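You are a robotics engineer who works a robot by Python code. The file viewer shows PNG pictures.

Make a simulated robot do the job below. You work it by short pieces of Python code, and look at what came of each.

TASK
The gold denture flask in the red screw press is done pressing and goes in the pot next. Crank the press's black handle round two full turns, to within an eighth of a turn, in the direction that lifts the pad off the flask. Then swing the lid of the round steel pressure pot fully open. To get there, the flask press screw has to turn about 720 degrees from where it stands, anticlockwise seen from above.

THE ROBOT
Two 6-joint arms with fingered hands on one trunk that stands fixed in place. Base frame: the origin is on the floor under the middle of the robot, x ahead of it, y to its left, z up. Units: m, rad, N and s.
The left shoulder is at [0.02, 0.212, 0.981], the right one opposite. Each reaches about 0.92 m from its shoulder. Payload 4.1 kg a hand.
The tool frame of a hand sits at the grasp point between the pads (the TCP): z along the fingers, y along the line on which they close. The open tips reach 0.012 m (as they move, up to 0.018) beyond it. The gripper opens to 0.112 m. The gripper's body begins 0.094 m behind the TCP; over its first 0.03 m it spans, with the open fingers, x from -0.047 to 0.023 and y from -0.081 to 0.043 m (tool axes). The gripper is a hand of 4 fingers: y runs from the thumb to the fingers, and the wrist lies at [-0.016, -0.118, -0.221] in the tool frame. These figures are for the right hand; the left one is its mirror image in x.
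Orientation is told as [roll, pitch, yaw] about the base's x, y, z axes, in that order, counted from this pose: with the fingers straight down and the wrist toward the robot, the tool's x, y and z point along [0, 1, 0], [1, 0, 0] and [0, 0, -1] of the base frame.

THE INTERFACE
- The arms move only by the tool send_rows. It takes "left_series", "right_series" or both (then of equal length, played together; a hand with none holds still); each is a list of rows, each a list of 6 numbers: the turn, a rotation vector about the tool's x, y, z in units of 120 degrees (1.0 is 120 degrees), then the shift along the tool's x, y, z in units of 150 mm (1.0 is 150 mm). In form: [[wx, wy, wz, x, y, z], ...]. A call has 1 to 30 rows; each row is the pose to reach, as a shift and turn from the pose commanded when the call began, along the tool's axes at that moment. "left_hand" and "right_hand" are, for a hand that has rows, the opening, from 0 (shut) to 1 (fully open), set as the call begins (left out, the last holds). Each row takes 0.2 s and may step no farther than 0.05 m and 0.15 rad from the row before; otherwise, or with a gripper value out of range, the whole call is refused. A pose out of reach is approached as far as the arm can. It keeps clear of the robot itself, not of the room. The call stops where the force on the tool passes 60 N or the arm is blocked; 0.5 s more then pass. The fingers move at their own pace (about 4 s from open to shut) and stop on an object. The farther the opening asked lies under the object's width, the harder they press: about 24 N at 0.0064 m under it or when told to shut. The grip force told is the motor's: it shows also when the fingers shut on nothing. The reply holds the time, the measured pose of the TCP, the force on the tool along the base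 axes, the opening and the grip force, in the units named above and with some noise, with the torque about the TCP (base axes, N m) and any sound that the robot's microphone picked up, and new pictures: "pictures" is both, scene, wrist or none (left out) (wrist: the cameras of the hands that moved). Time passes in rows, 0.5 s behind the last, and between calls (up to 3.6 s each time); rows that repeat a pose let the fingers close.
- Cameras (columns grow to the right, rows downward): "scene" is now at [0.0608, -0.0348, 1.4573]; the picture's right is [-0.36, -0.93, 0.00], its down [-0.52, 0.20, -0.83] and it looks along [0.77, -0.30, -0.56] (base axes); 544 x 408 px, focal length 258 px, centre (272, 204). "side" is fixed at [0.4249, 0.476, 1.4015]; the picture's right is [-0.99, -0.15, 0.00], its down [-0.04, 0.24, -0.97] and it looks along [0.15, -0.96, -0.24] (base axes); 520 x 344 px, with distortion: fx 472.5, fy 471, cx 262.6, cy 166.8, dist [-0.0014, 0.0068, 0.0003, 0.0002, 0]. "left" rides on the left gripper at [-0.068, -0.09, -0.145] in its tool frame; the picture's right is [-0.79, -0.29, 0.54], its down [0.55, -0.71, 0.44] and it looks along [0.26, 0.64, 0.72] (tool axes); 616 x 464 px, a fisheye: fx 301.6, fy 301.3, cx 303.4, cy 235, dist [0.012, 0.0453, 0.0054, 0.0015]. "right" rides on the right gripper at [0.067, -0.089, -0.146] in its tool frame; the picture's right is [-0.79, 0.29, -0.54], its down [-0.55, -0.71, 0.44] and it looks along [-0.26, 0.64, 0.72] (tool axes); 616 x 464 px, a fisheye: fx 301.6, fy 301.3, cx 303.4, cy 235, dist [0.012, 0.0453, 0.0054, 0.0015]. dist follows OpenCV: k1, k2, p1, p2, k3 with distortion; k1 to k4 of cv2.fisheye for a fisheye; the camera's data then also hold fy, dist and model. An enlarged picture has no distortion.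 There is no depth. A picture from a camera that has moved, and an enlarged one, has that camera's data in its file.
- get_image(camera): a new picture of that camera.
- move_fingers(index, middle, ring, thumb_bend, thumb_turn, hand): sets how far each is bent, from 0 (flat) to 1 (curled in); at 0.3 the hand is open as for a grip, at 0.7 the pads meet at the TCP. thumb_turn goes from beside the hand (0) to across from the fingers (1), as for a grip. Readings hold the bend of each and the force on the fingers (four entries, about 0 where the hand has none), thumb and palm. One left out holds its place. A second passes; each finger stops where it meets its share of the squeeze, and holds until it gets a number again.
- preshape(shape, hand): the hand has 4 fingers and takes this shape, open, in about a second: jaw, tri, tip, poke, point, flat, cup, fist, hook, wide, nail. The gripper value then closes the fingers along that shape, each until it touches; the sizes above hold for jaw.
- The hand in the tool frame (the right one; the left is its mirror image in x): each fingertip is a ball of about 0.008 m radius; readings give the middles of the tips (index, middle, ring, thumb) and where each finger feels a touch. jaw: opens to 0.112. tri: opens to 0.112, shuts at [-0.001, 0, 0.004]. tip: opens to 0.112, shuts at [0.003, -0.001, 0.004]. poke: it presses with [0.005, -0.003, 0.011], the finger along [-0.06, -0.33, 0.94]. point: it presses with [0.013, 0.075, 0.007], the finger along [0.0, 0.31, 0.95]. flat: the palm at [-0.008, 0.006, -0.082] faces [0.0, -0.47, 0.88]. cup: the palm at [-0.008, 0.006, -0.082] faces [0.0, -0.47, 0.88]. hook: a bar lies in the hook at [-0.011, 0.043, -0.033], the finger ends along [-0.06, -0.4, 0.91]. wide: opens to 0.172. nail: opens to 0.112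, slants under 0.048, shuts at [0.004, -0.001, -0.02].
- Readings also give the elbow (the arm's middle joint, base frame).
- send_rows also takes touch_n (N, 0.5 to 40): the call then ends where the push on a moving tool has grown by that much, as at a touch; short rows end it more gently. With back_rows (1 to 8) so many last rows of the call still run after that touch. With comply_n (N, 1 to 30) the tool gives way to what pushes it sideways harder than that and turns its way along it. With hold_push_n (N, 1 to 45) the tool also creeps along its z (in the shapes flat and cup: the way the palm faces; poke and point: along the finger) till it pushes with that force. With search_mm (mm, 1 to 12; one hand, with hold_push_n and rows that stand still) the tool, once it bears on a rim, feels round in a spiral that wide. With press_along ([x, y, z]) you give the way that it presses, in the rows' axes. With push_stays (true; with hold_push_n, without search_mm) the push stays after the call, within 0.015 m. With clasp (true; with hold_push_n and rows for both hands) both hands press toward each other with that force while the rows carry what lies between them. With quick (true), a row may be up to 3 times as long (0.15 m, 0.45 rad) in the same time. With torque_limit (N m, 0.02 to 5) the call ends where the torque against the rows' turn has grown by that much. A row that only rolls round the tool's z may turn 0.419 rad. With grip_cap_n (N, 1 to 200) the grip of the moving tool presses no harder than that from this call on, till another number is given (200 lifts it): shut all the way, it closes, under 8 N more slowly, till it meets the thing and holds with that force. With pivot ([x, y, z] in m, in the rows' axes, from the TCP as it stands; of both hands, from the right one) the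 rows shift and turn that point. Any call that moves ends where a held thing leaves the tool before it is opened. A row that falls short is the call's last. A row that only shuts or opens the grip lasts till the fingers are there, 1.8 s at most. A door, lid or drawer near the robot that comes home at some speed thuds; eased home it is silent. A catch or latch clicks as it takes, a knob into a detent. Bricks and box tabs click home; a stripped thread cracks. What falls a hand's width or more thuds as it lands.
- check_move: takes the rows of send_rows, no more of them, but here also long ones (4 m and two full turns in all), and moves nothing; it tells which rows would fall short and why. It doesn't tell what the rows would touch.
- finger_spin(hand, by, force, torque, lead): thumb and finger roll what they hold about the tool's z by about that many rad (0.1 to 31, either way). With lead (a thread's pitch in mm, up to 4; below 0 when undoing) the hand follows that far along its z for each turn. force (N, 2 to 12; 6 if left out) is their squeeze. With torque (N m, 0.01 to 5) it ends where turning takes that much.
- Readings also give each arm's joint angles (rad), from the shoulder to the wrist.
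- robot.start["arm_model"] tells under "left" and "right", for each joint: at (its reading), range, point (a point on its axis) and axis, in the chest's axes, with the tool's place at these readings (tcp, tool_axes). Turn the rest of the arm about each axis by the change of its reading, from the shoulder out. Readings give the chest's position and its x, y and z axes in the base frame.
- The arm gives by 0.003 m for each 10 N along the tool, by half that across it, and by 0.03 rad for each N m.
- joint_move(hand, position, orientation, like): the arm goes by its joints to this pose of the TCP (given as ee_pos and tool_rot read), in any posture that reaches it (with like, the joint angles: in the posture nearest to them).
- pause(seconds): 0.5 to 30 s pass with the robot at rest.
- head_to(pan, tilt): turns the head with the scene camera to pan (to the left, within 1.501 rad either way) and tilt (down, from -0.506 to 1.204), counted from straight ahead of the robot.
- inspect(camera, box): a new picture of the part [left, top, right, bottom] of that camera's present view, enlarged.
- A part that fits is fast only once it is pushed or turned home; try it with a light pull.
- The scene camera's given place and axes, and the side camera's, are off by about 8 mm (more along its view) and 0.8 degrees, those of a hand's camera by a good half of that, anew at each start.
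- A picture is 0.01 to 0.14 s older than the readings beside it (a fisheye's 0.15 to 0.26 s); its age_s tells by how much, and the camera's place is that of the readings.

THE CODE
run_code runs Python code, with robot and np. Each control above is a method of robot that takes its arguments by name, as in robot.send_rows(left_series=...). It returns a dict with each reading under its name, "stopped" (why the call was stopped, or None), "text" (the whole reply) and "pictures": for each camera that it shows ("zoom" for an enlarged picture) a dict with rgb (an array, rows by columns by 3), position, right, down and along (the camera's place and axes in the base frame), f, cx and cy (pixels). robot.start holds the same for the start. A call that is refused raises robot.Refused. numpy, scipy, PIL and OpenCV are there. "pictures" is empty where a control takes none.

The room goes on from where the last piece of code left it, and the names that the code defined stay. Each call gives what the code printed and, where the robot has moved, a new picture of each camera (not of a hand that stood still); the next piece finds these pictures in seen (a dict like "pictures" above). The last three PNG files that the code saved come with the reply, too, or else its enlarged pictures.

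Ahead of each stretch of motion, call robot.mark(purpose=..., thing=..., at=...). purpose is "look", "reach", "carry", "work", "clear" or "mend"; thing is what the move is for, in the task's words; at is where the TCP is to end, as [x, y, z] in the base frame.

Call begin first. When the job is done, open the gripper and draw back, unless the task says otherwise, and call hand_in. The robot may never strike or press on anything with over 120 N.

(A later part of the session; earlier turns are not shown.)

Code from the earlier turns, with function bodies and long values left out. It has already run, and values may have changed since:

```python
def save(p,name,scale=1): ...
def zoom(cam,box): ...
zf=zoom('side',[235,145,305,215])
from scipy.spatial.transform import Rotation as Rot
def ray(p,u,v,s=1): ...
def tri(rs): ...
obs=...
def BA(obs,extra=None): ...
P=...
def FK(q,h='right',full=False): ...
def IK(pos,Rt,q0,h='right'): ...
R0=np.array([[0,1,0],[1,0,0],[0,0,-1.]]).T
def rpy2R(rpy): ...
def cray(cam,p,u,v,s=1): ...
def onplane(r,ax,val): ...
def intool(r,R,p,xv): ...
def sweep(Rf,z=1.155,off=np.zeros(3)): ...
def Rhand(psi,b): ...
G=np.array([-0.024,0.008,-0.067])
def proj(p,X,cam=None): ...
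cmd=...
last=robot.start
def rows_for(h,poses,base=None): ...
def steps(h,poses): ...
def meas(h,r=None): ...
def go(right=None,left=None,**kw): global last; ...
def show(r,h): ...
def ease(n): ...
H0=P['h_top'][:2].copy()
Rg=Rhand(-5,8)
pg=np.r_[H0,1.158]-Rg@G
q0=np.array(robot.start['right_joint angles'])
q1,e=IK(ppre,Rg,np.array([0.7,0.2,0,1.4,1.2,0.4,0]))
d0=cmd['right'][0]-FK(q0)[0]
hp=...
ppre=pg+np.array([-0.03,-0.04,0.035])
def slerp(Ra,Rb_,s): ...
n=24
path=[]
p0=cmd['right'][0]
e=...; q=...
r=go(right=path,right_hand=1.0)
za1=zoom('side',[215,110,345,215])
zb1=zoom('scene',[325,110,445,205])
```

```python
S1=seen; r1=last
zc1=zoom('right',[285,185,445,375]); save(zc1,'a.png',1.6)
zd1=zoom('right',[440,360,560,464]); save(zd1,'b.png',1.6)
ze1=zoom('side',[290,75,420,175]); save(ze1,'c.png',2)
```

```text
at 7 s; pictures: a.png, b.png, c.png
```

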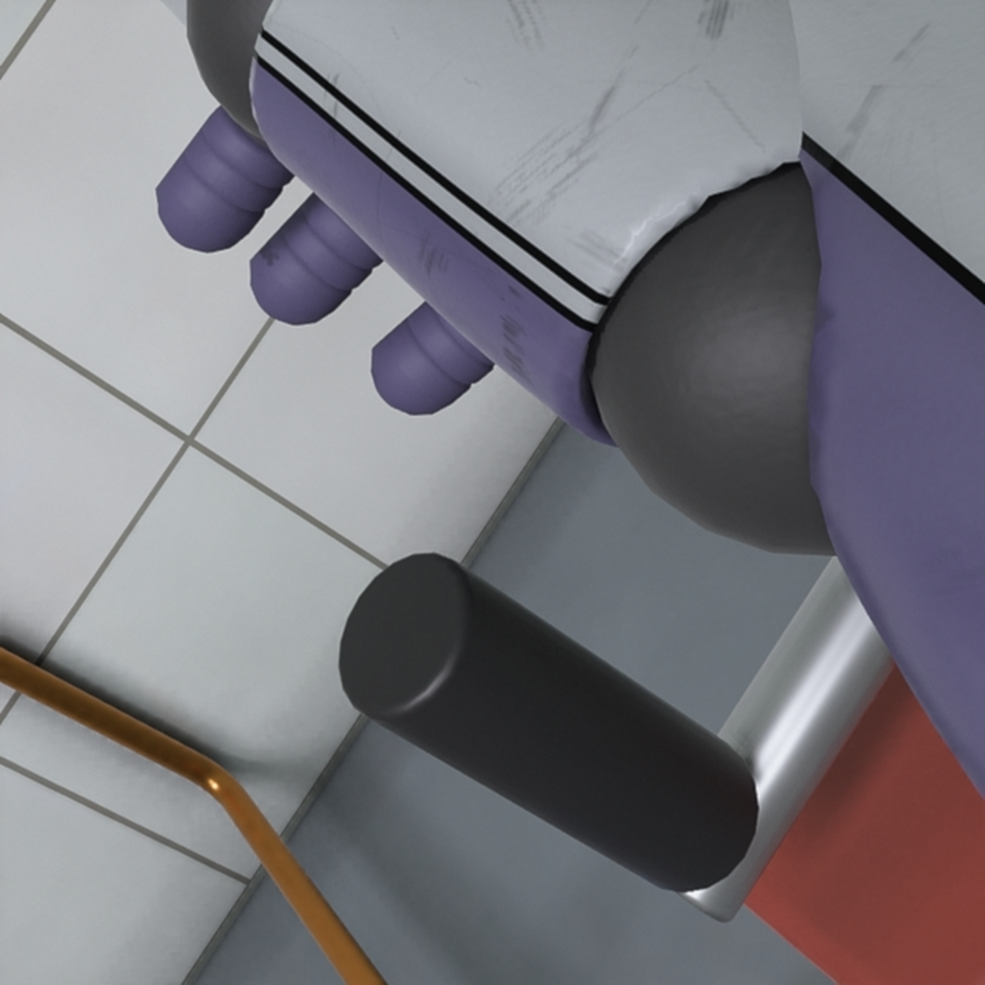

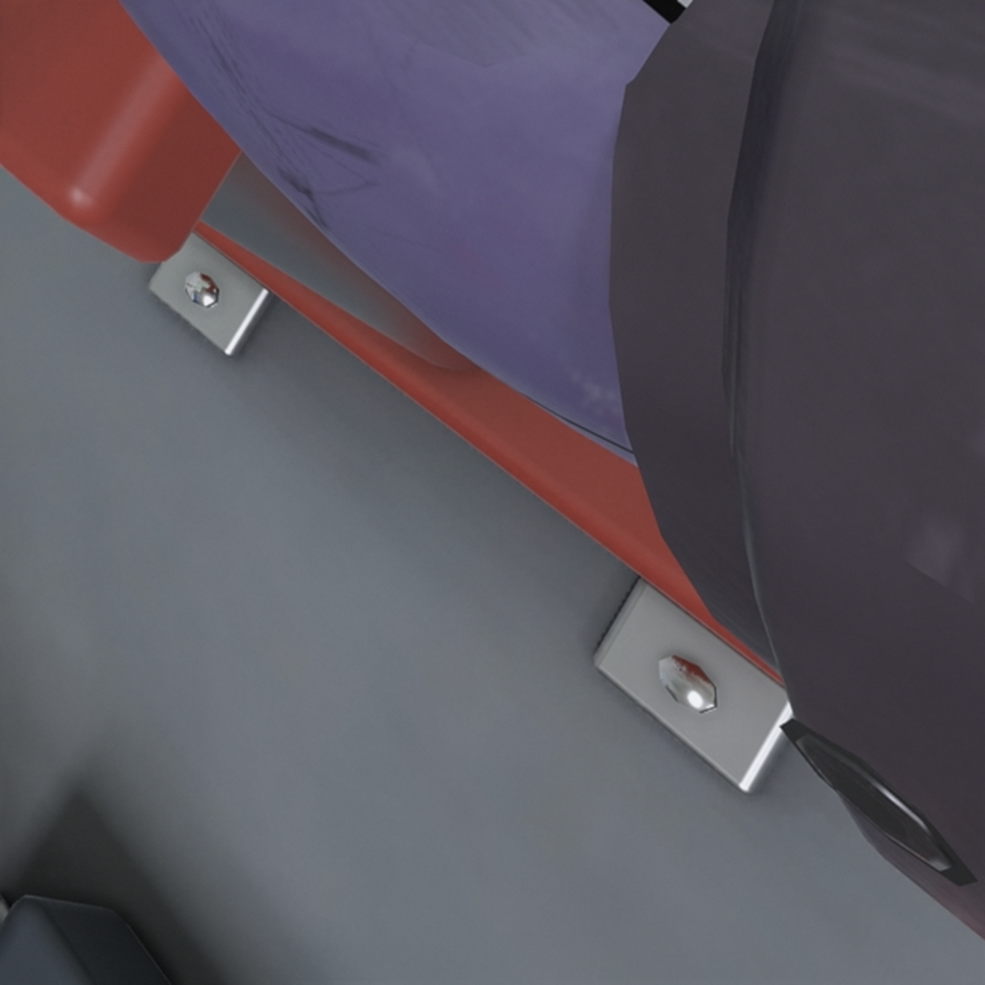

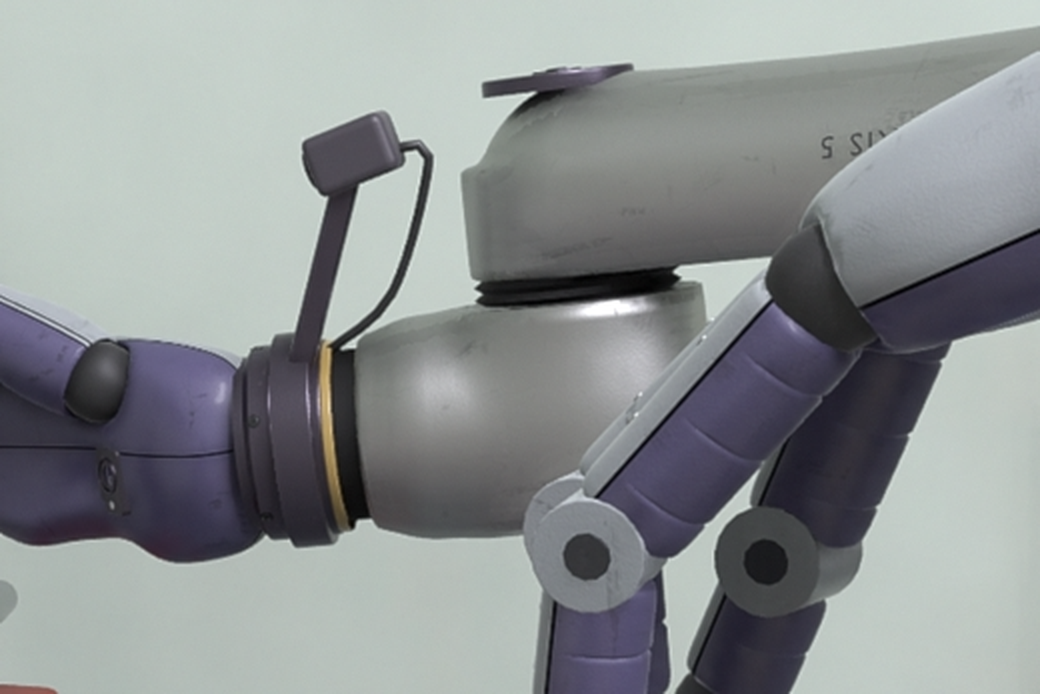

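```python
obs['h_top'].append(('right',ray(zc1,402,636,1.6)))
obs['scr1'].append(('right',ray(zd1,201,289,1.6)))
obs['scr2'].append(('right',ray(zd1,687,684,1.6)))
obs['t0']=[('right',ray(zc1,207,200,1.6)),('side',ray(za1,255,160,2)),('scene',ray(zb1,355,212,2))]
obs['t1']=[('right',ray(zc1,298,276,1.6)),('side',ray(za1,239,227,2)),('scene',ray(zb1,331,273,2))]
obs['t2']=[('right',ray(zc1,418,368,1.6)),('side',ray(za1,273,287,2)),('scene',ray(zb1,335,344,2))]
p1,R1=meas('right',r1); tips=p1+np.array(r1['right_fingertips'])@R1.T; print(tips)
def ex(P):
    o=[(P['scr1'][2]-P['scr2'][2])/0.0005,(P['scr1'][2]-P['pscr'][2])/0.0005,(P['bar_near'][2]-P['bar_far'][2])/0.001]
    for i in range(3): o+=list((P['t%d'%i]-tips[i])/0.0012)
    return o
C,P=BA(obs,ex)
print('R',np.linalg.norm((P['h_top']-P['hub_top'])[:2]))
print('handle in tool',R1.T@(P['h_top']-p1))
for n,a,b in [('mid DIP',(289,215),(395,273)),('ring DIP',(320,275),(397,346)),('mid PIPdisc',(340,171),(497,247)),('ring PIPdisc',(372,241),(497,328)),('palm logo',(623,216),(585,440))]:
    X,e=tri([cray('side',za1,*a,2),cray('scene',zb1,*b,2)]); print(n,R1.T@(X-p1),e)
for n,uv,im in [('ring low',(395,282),za1),('palm low',(545,289),za1),('heel low',(700,304),za1),('wrist low',(470,538),ze1)]:
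    yy=-0.572 if n=='ring low' else -0.553
    print(n,onplane(cray('side',im,*uv,2),1,yy))
print('axis y',p1+R1@np.array([-0.016,-0.118,-0.221]),p1+R1@np.array([-0.052,-0.03,-0.11]),p1+R1@np.array([-0.048,0.06,-0.045]))
o,d1=cray('side',zf,343,200,2);o,d2=cray('side',zf,443,200,2);print('dia',np.linalg.norm(d1-d2)*np.linalg.norm(P['h_top']-o))
```

```text
[[ 0.6294 -0.5335  1.2164]
 [ 0.6337 -0.5326  1.1931]
 [ 0.6225 -0.5313  1.1744]
 [ 0.6055 -0.5608  1.2625]]
cost 36.19751922675312
left [ 0.0003  0.001   0.0071 -0.0041 -0.0079 -0.0017]
right [-0.005   0.0047 -0.0041 -0.0076 -0.0093 -0.0109]
scene [-0.006   0.0015 -0.0055 -0.0102 -0.0074 -0.0049]
side [-0.0062  0.0031 -0.0052  0.0001 -0.0093  0.002 ]
h_top [ 0.5831 -0.4932  1.1835] [0.0009 0.0007 0.0008]
hub_top [ 0.5719 -0.5938  1.1281] [0.0013 0.0019 0.0012]
bar_near [ 0.5857 -0.4854  1.1166] [0.0012 0.0014 0.001 ]
bar_far [ 0.5604 -0.7073  1.1166] [0.0015 0.0024 0.0012]
scr1 [ 0.6381 -0.4807  0.8832] [0.0013 0.0011 0.0013]
scr2 [ 0.54   -0.4679  0.8835] [0.0013 0.0012 0.0013]
knob [ 0.6464 -0.2201  1.0448] [0.0014 0.0011 0.0013]
latch_top [ 0.5518 -0.2557  1.0632] [0.0013 0.001  0.0011]
gauge [ 0.5724 -0.1354  0.9364] [0.0019 0.0013 0.002 ]
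pscr [ 0.6563 -0.1181  0.8832] [0.0021 0.0014 0.0014]
switchO [ 0.5175 -0.323   0.8942] [0.0016 0.0013 0.0018]
t0 [ 0.6293 -0.5336  1.2166] [0.0008 0.0007 0.0007]
t1 [ 0.635  -0.5341  1.1938] [0.0008 0.0007 0.0007]
t2 [ 0.623  -0.5311  1.1736] [0.0008 0.0007 0.0007]
R 0.1012194044431744
handle in tool [-0.0286 -0.0092 -0.0206]
mid DIP [-0.0105  0.0559 -0.0193] [0.7, 0.7]
ring DIP [-0.0324  0.0497 -0.0249] [0.3, 0.3]
mid PIPdisc [-0.0019  0.0721 -0.0463] [0.4, 0.4]
ring PIPdisc [-0.0271  0.0659 -0.0517] [0.7, 0.7]
palm logo [-0.0266 -0.0296 -0.1051] [5.9, 5.9]
ring low [ 0.5879 -0.572   1.1672]
palm low [ 0.533  -0.553   1.1702]
heel low [ 0.4802 -0.553   1.1663]
wrist low [ 0.3916 -0.553   1.1763]
axis y [ 0.3595 -0.5069  1.228 ] [ 0.4937 -0.5225  1.1722] [ 0.5959 -0.5646  1.1611]
dia 0.021616882005763956
at 7 s; pictures: none, as the robot has not moved
```

```python
H0=P['h_top'][:2].copy(); u0=(H0-P['hub_top'][:2]); u0/=np.linalg.norm(u0); AX=H0-0.1005*u0; RC=0.1005; TH0=np.arctan2(u0[1],u0[0]); print(AX,np.degrees(TH0))
G=np.array([-0.024,0.008,-0.066])
pg=np.r_[H0,1.160]-Rg@G; print(pg)
robot.mark(purpose='reach',thing="the press's black handle",at=[float(v) for v in pg])
path=[]
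for s in ease(8):
    d=pg-ppre
    path.append((ppre+d*np.array([1-(1-s)**1.6,s,1-(1-s)**1.3]),Rg))
r=go(right=path); show(r,'right')
if not r['stopped'] and np.linalg.norm(r['right_contact_force'])<12:
    r=go(right=[(pg,Rg)],right_hand=0.0,grip_cap_n=20); show(r,'right')
za2=zoom('side',[215,110,345,215]); save(za2,'a.png',2)
zb2=zoom('scene',[325,110,445,205]); save(zb2,'b.png',2)
```

```text
[ 0.572  -0.5931] 83.67755023403024
[ 0.6377 -0.4517  1.1771]
time_s: 9.0
right_ee_pos: [0.6379, -0.4515, 1.1762]
right_tool_rot: [1.457, 0.086, -1.02]
right_contact_force: [-0.2, 0.0, -0.4]
right_torque: [0.0, -0.01, 0.01]
right_gripper_width: 0.0401
right_grip_force: 0.1
right_shape: hook
right_bend: [0.46, 0.4, 0.45, 0.76, 0.13]
right_finger forces: [0.0, 0.1, 0.1, 0.0, 0.0, 0.0]
right_fingertips: [[0.011, 0.0463, -0.0067], [-0.0114, 0.0498, 0.0001], [-0.0315, 0.0445, -0.0066], [0.0537, 0.0531, -0.0464]]
right_joint angles: [0.438, 0.251, 0.0, 1.449, 1.641, 0.304, -0.457]
right_elbow: [0.1389, -0.3836, 1.2903]
right joints allow a turn about the tool's z of: [0.0, 0.0]
time_s: 10.9
right_ee_pos: [0.6378, -0.4517, 1.1762]
right_tool_rot: [1.457, 0.086, -1.02]
right_contact_force: [-0.9, -0.1, -0.9]
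right_mean force: [-0.1, 0.21, 0.01]
right_torque: [-0.01, 0.0, 0.0]
right_gripper_width: 0.0046
right_grip_force: 20.4
right_shape: hook
right_bend: [0.91, 0.89, 0.88, 0.8, 0.13]
right_finger forces: [0.0, 0.0, 0.1, 0.1, 0.0, 0.0]
right_fingertips: [[0.0055, -0.0085, -0.0386], [-0.0113, -0.0087, -0.035], [-0.0276, -0.0114, -0.0392], [0.0486, 0.0566, -0.0474]]
right_joint angles: [0.438, 0.251, 0.0, 1.449, 1.641, 0.304, -0.456]
right_elbow: [0.1389, -0.3836, 1.2903]
right joints allow a turn about the tool's z of: [0.0, 0.0]
at 11 s; pictures: scene, right, side, a.png, b.png
```

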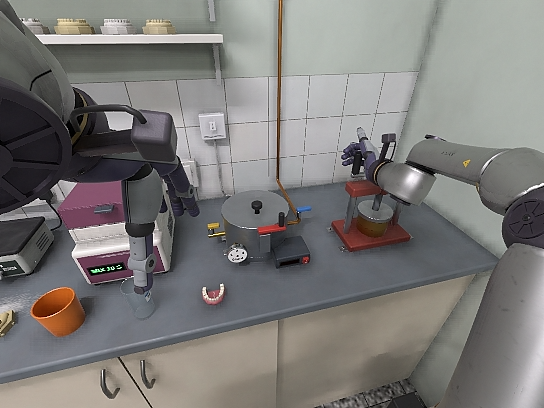

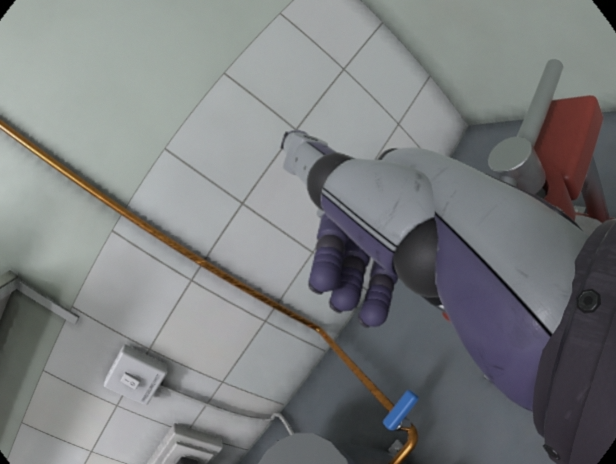

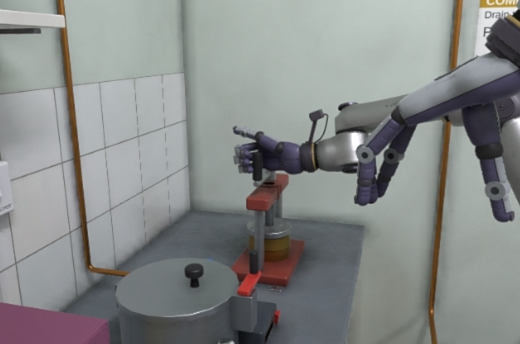

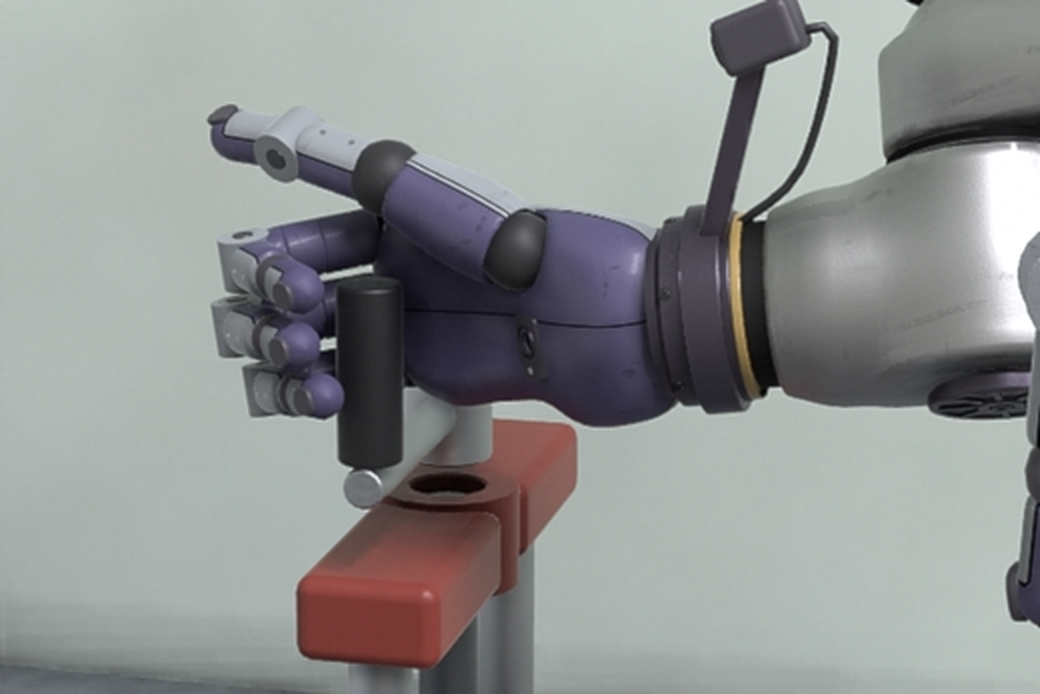

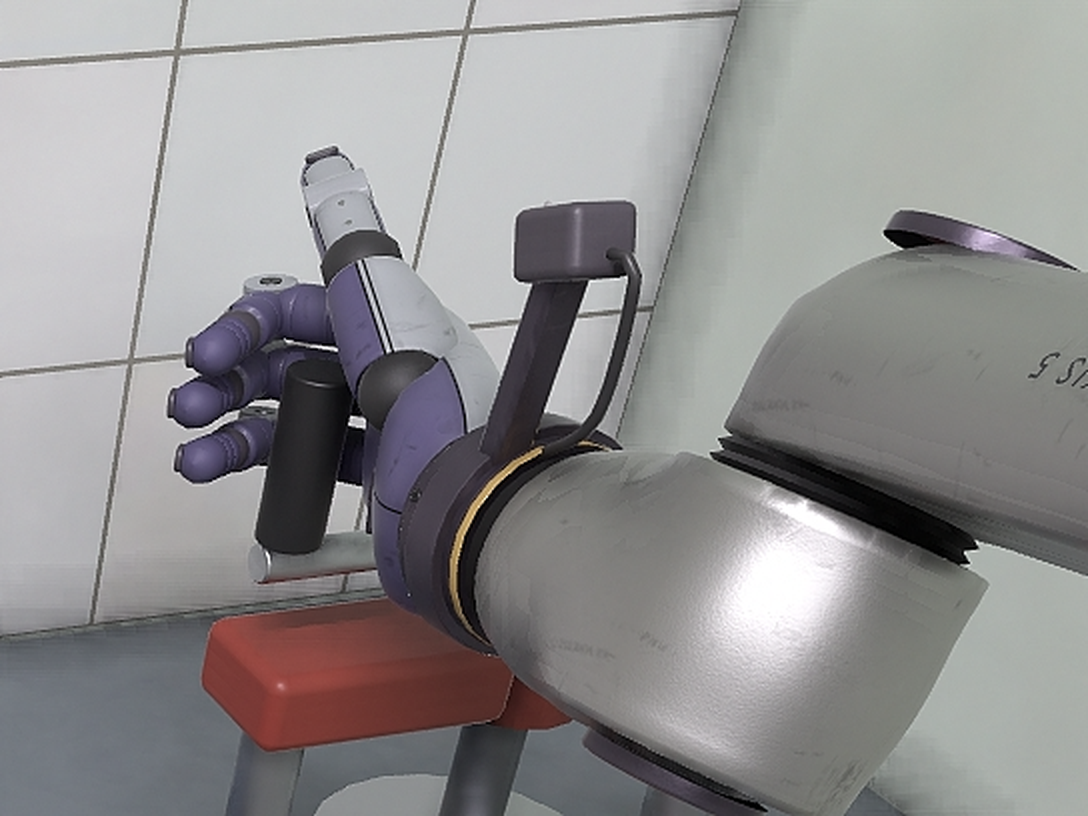

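```python
g=robot.get_image(camera='right'); print(g['text'][:900])
r=robot.move_fingers(index=1.0,middle=1.0,ring=1.0,hand='right'); last=r; show(r,'right')
za2=zoom('side',[215,110,345,215]); save(za2,'a.png',2)
zb2=zoom('scene',[325,110,445,205]); save(zb2,'b.png',2)
```

```text
taken
time_s: 12.2
right_ee_pos: [0.637, -0.4531, 1.1768]
right_tool_rot: [1.458, 0.082, -1.015]
right_contact_force: [2.9, -2.8, -0.6]
right_mean force: [0.88, -0.89, -0.09]
right_torque: [-0.06, -0.09, 0.24]
right_gripper_width: 0.0727
right_grip_force: 1.5
right_shape: fingers
right_bend: [1.0, 0.99, 0.97, 0.82, 0.13]
right_finger forces: [0.0, 0.0, 3.7, 0.0, 0.0, 0.1]
right_fingertips: [[0.0061, -0.0212, -0.0514], [-0.0111, -0.0242, -0.0491], [-0.0267, -0.0245, -0.0522], [0.0446, 0.0565, -0.0484]]
right_touch: [-, -, [-0.0325, 0.0205, -0.0623], -]
right_joint angles: [0.442, 0.255, 0.0, 1.443, 1.634, 0.312, -0.452]
right_elbow: [0.1379, -0.3809, 1.2907]
at 13 s; pictures: scene, right, side, a.png, b.png
```

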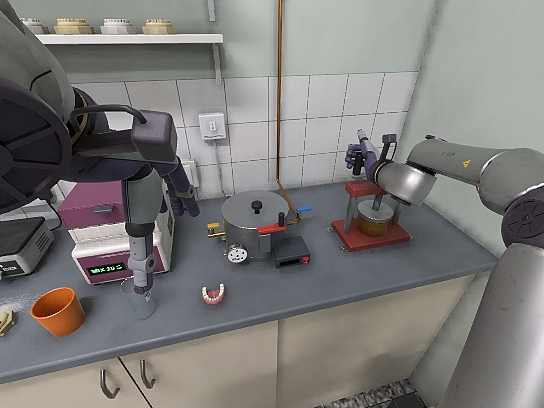

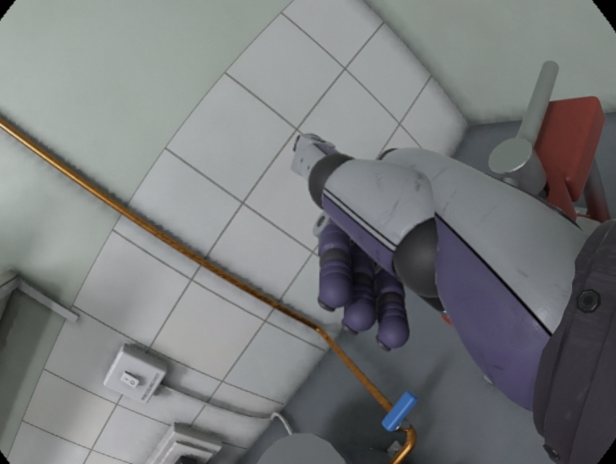

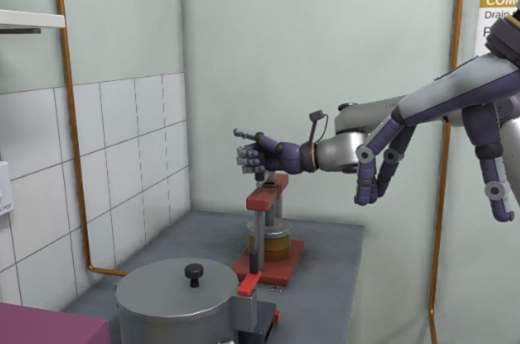

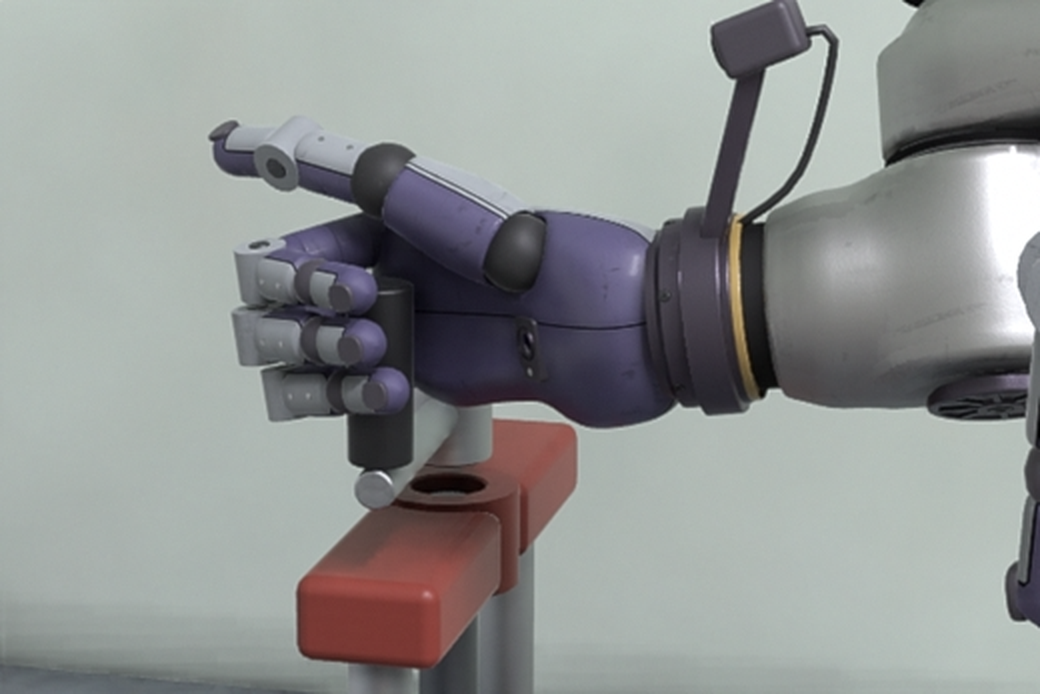

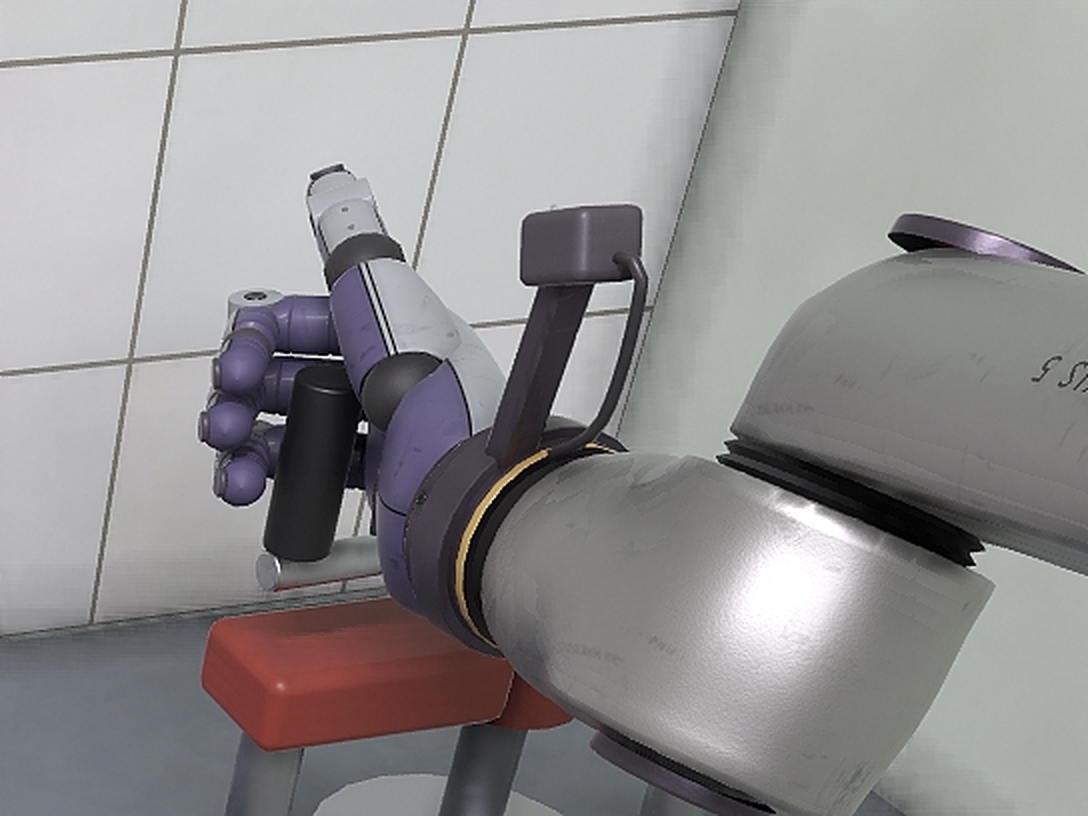

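```python
r=robot.move_fingers(thumb_turn=1.0,thumb_bend=0.5,hand='right'); last=r; show(r,'right')
za2=zoom('side',[215,110,345,215]); save(za2,'a.png',2)
zb2=zoom('scene',[325,110,445,205]); save(zb2,'b.png',2)
zpad0=zoom('side',[235,205,305,275]); save(zpad0,'c.png',2)
```

```text
time_s: 14.2
right_ee_pos: [0.6362, -0.4514, 1.1775]
right_tool_rot: [1.458, 0.082, -1.015]
right_contact_force: [2.3, -2.4, -0.7]
right_mean force: [1.38, -1.92, -0.11]
right_torque: [-0.03, -0.12, 0.27]
right_gripper_width: 0.0695
right_grip_force: 1.8
right_shape: fingers
right_bend: [1.0, 1.0, 1.0, 0.87, 0.17]
right_finger forces: [0.1, 0.0, 3.3, 0.0, 0.1, 0.0]
right_fingertips: [[0.0061, -0.0212, -0.0514], [-0.0114, -0.0234, -0.0504], [-0.0271, -0.0301, -0.0573], [0.0734, 0.0291, -0.0407]]
right_touch: [-, -, [-0.0325, 0.0161, -0.0666], -]
right_joint angles: [0.44, 0.255, 0.0, 1.445, 1.635, 0.311, -0.452]
right_elbow: [0.1348, -0.3846, 1.2928]
at 14 s; pictures: scene, right, side, a.png, b.png, c.png
```

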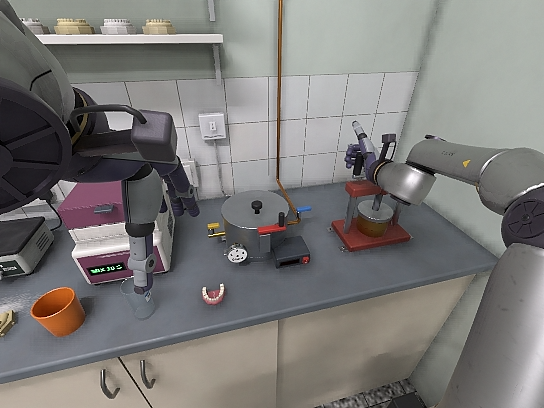

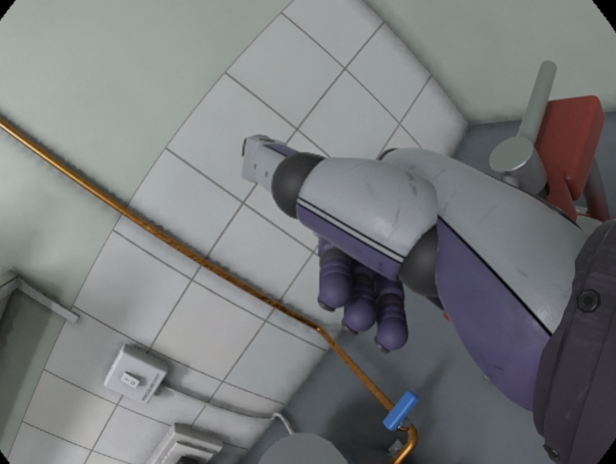

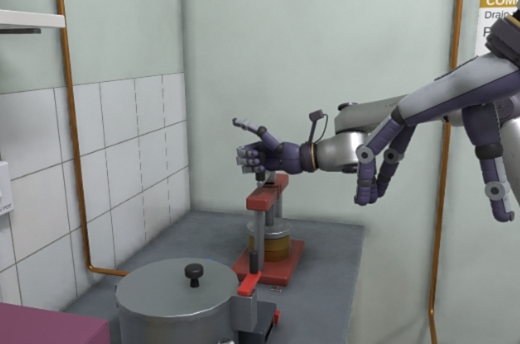

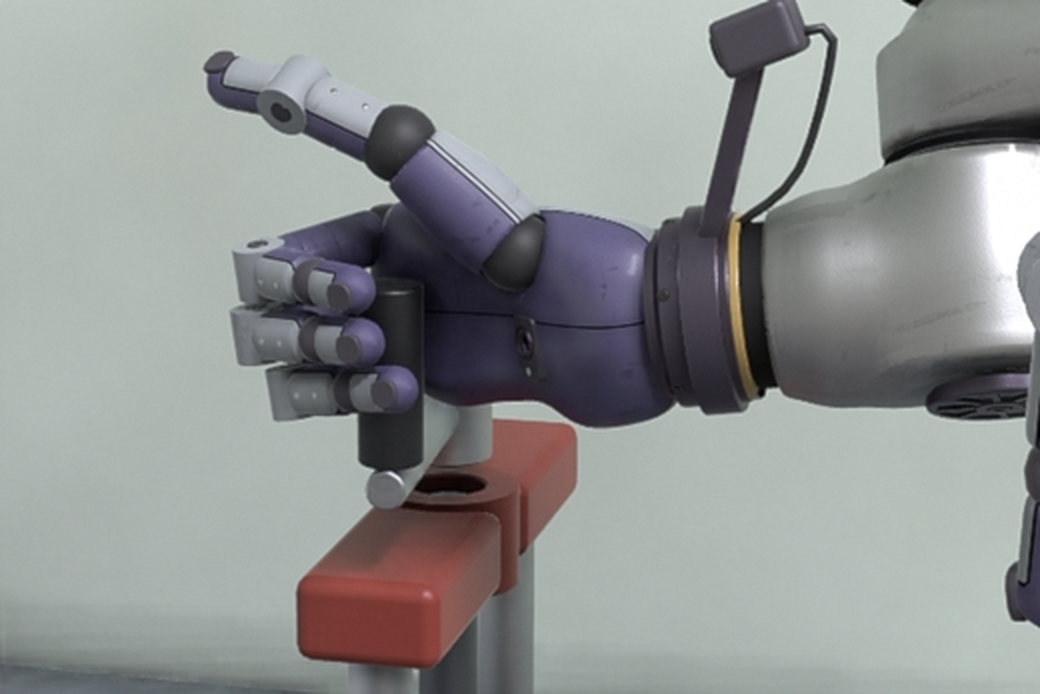

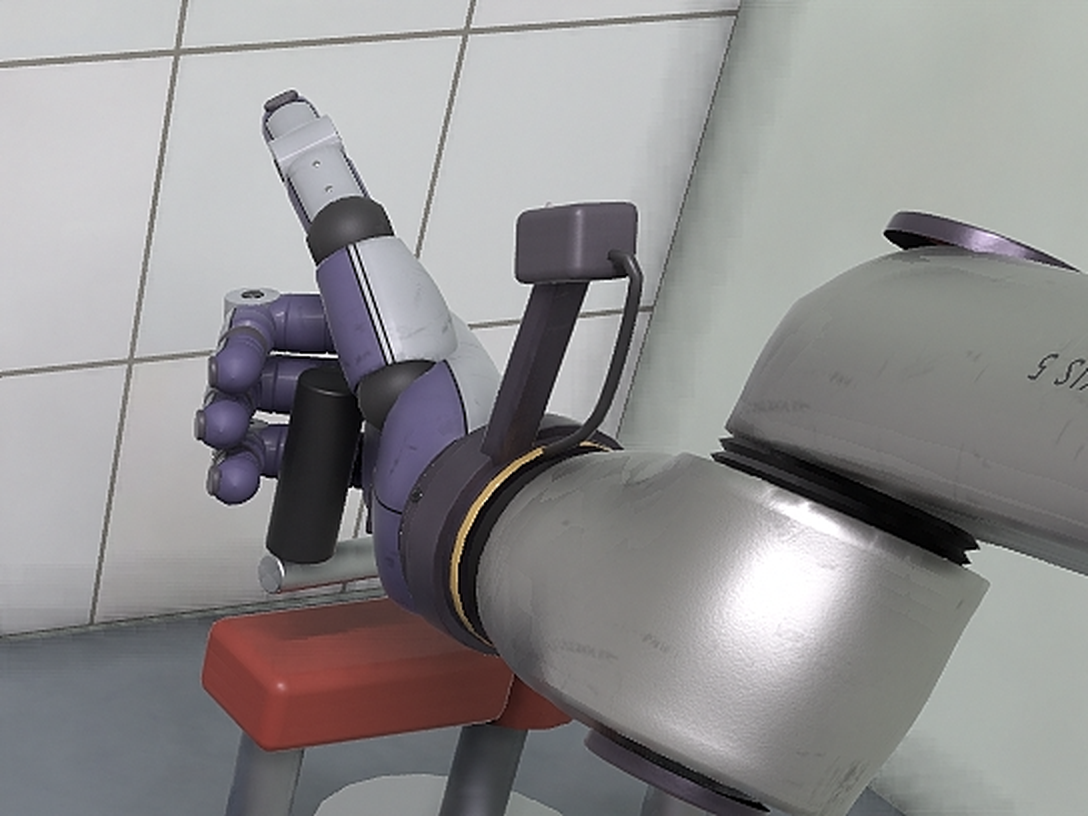

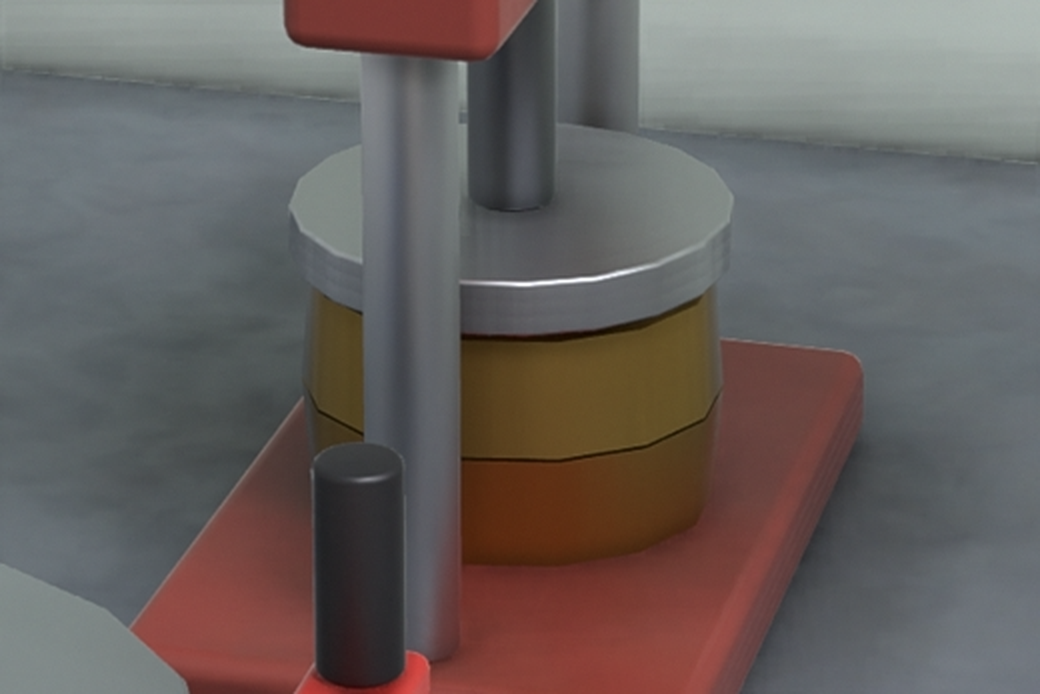

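```python
r=robot.pause(seconds=2.5); last=r; show(r,'right')
za2=zoom('side',[215,110,345,215]); save(za2,'a.png',2)
zb2=zoom('scene',[325,110,445,205]); save(zb2,'b.png',2)
```

```text
time_s: 16.7
right_ee_pos: [0.636, -0.4513, 1.1776]
right_tool_rot: [1.458, 0.083, -1.016]
right_contact_force: [1.1, -0.9, -0.6]
right_mean force: [0.89, -0.5, -0.11]
right_torque: [-0.05, -0.04, 0.15]
right_gripper_width: 0.0618
right_grip_force: 1.0
right_shape: fingers
right_bend: [1.0, 1.0, 1.0, 0.36, 0.5]
right_finger forces: [0.0, 0.1, 2.0, 0.1, 0.0, 0.0]
right_fingertips: [[0.0061, -0.0212, -0.0514], [-0.0114, -0.0234, -0.0504], [-0.0275, -0.0281, -0.0594], [0.075, -0.0355, -0.0188]]
right_touch: [-, -, [-0.0332, 0.0171, -0.0666], -]
right_joint angles: [0.438, 0.253, 0.0, 1.447, 1.639, 0.307, -0.456]
right_elbow: [0.1368, -0.3843, 1.2898]
at 17 s; pictures: scene, right, side, a.png, b.png
```

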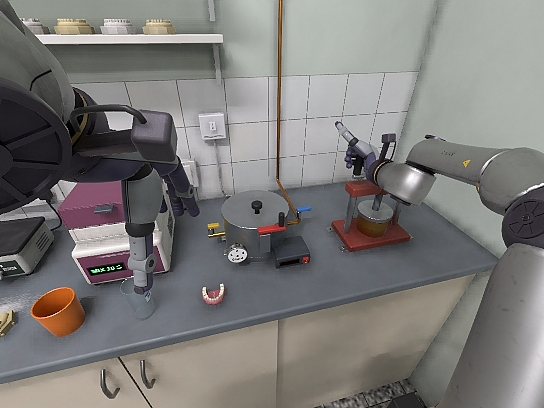

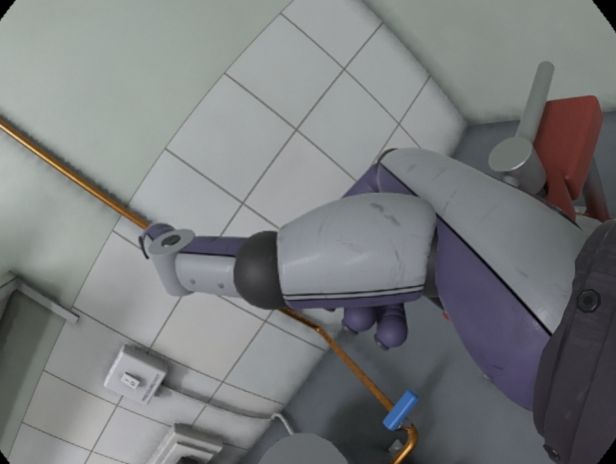

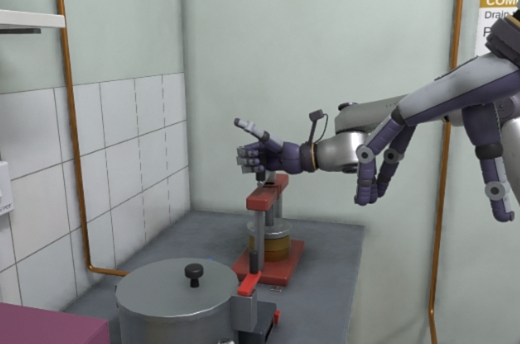

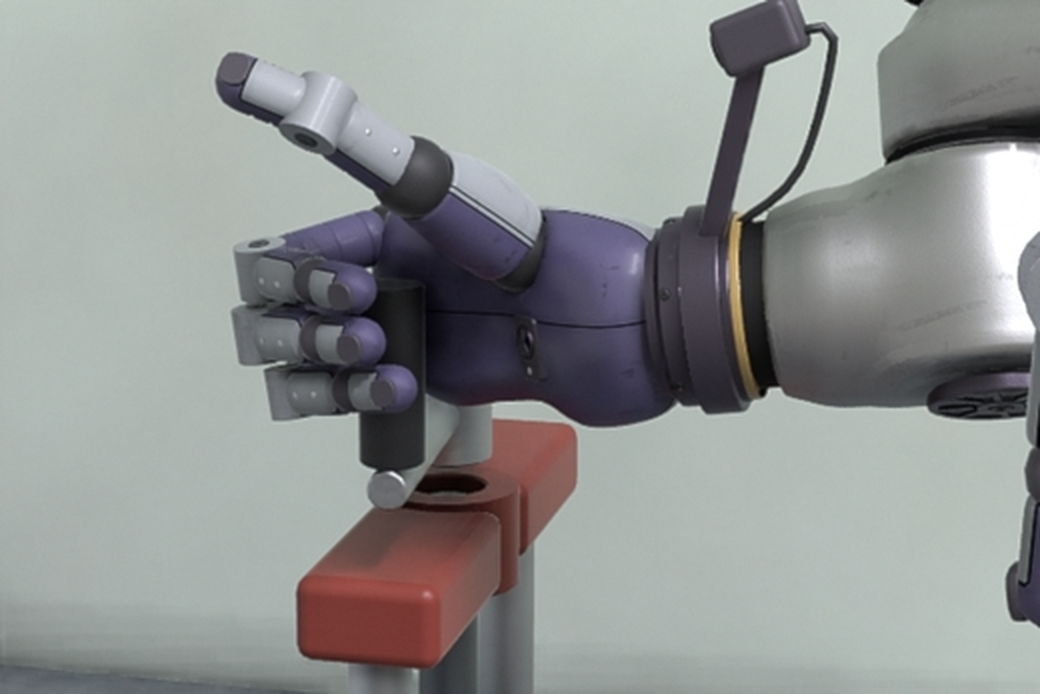

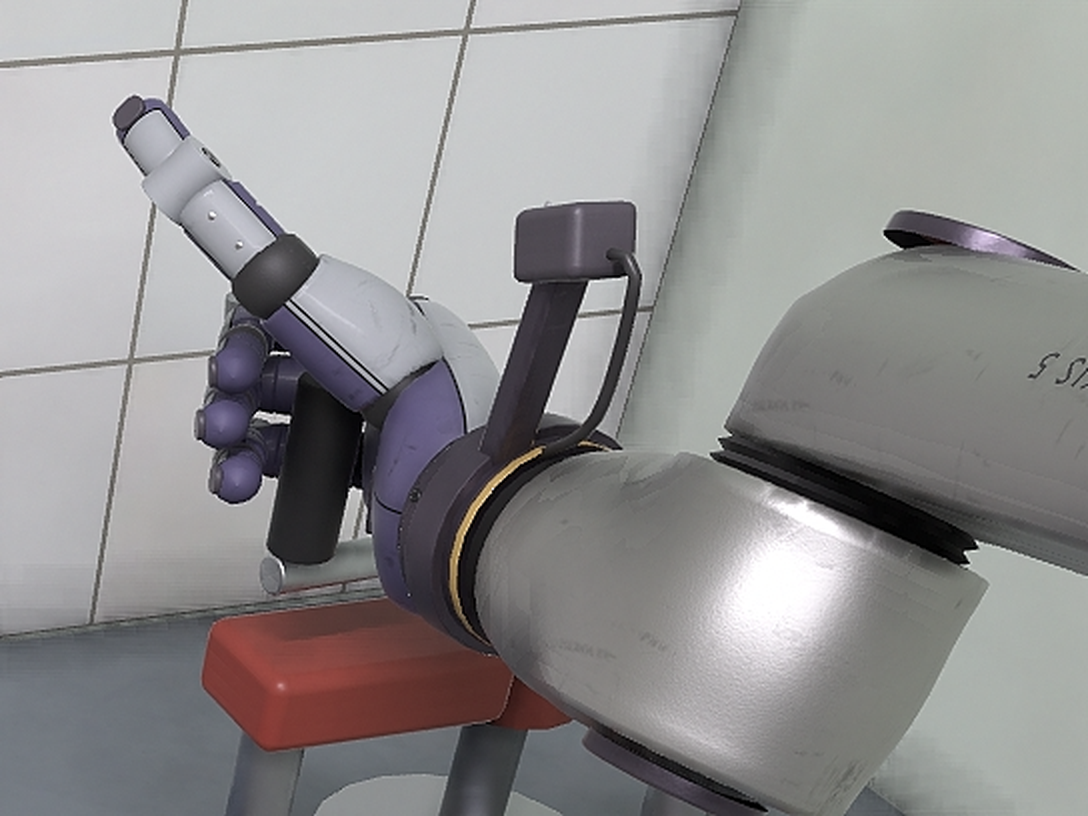

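```python
pm,Rm=meas('right')
X,e=tri([cray('side',za2,515,250,2),cray('scene',zb2,397,390,2)]); print('CMC',Rm.T@(X-pm),X,e)
X,e=tri([cray('side',za2,386,489,2),cray('scene',zb2,270,577,2)]); print('bar end',X,e,np.degrees(np.arctan2(*(X[:2]-AX)[::-1])))
G2=np.array([-0.025,-0.001,-0.072])
def crankpose(thdeg,z,Gx=None,R=None):
    Gx=G2 if Gx is None else Gx; R=Rg if R is None else R
    th=np.radians(thdeg); p=np.r_[AX+RC*np.array([np.cos(th),np.sin(th)]),0]-R@Gx; p[2]=z; return p,R
c=(pg+Rg@G2)[:2]-AX; ths=np.degrees(np.arctan2(c[1],c[0])); print(ths,np.linalg.norm(c))
ZC=1.172
d=pg-crankpose(ths,ZC)[0]; print(d)
path=[]
n=13
for i,s in enumerate(ease(n)):
    p,R=crankpose(ths+(150-ths)*s,ZC); path.append((p+d*max(0,1-(i+1)/6),R))
robot.mark(purpose='work',thing="the press's black handle",at=[float(v) for v in path[-1][0]])
r=go(right=path); show(r,'right')
za2=zoom('side',[235,110,365,215]); save(za2,'a.png',2)
zb2=zoom('scene',[335,115,455,210]); save(zb2,'b.png',2)
```

```text
CMC [ 0.0071 -0.0312 -0.1026] [ 0.5344 -0.4795  1.1987] [0.1, 0.1]
bar end [ 0.5771 -0.4837  1.1168] [0.6, 0.6] 87.35559246086613
89.35735186777919 0.10435220072605288
[0.     0.0039 0.0051]
time_s: 19.8
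right_ee_pos: [0.5501, -0.5047, 1.172]
right_tool_rot: [1.46, 0.083, -1.016]
right_contact_force: [-0.3, 0.0, -0.2]
right_torque: [0.01, 0.04, 0.0]
right_gripper_width: 0.0416
right_grip_force: 0.0
right_shape: fingers
right_bend: [1.0, 1.0, 0.97, 0.43, 1.0]
right_finger forces: [0.0, 0.0, 0.0, 0.0, 0.1, 0.0]
right_fingertips: [[0.0061, -0.0212, -0.0514], [-0.0114, -0.0234, -0.0504], [-0.0273, -0.0256, -0.0506], [0.0033, -0.0377, 0.0028]]
right_joint angles: [0.672, 0.12, 0.0, 1.581, 1.593, 0.538, -0.438]
right_elbow: [0.0857, -0.3866, 1.3048]
right joints allow a turn about the tool's z of: [0.0, -2.443]
at 20 s; pictures: scene, right, side, a.png, b.png
```

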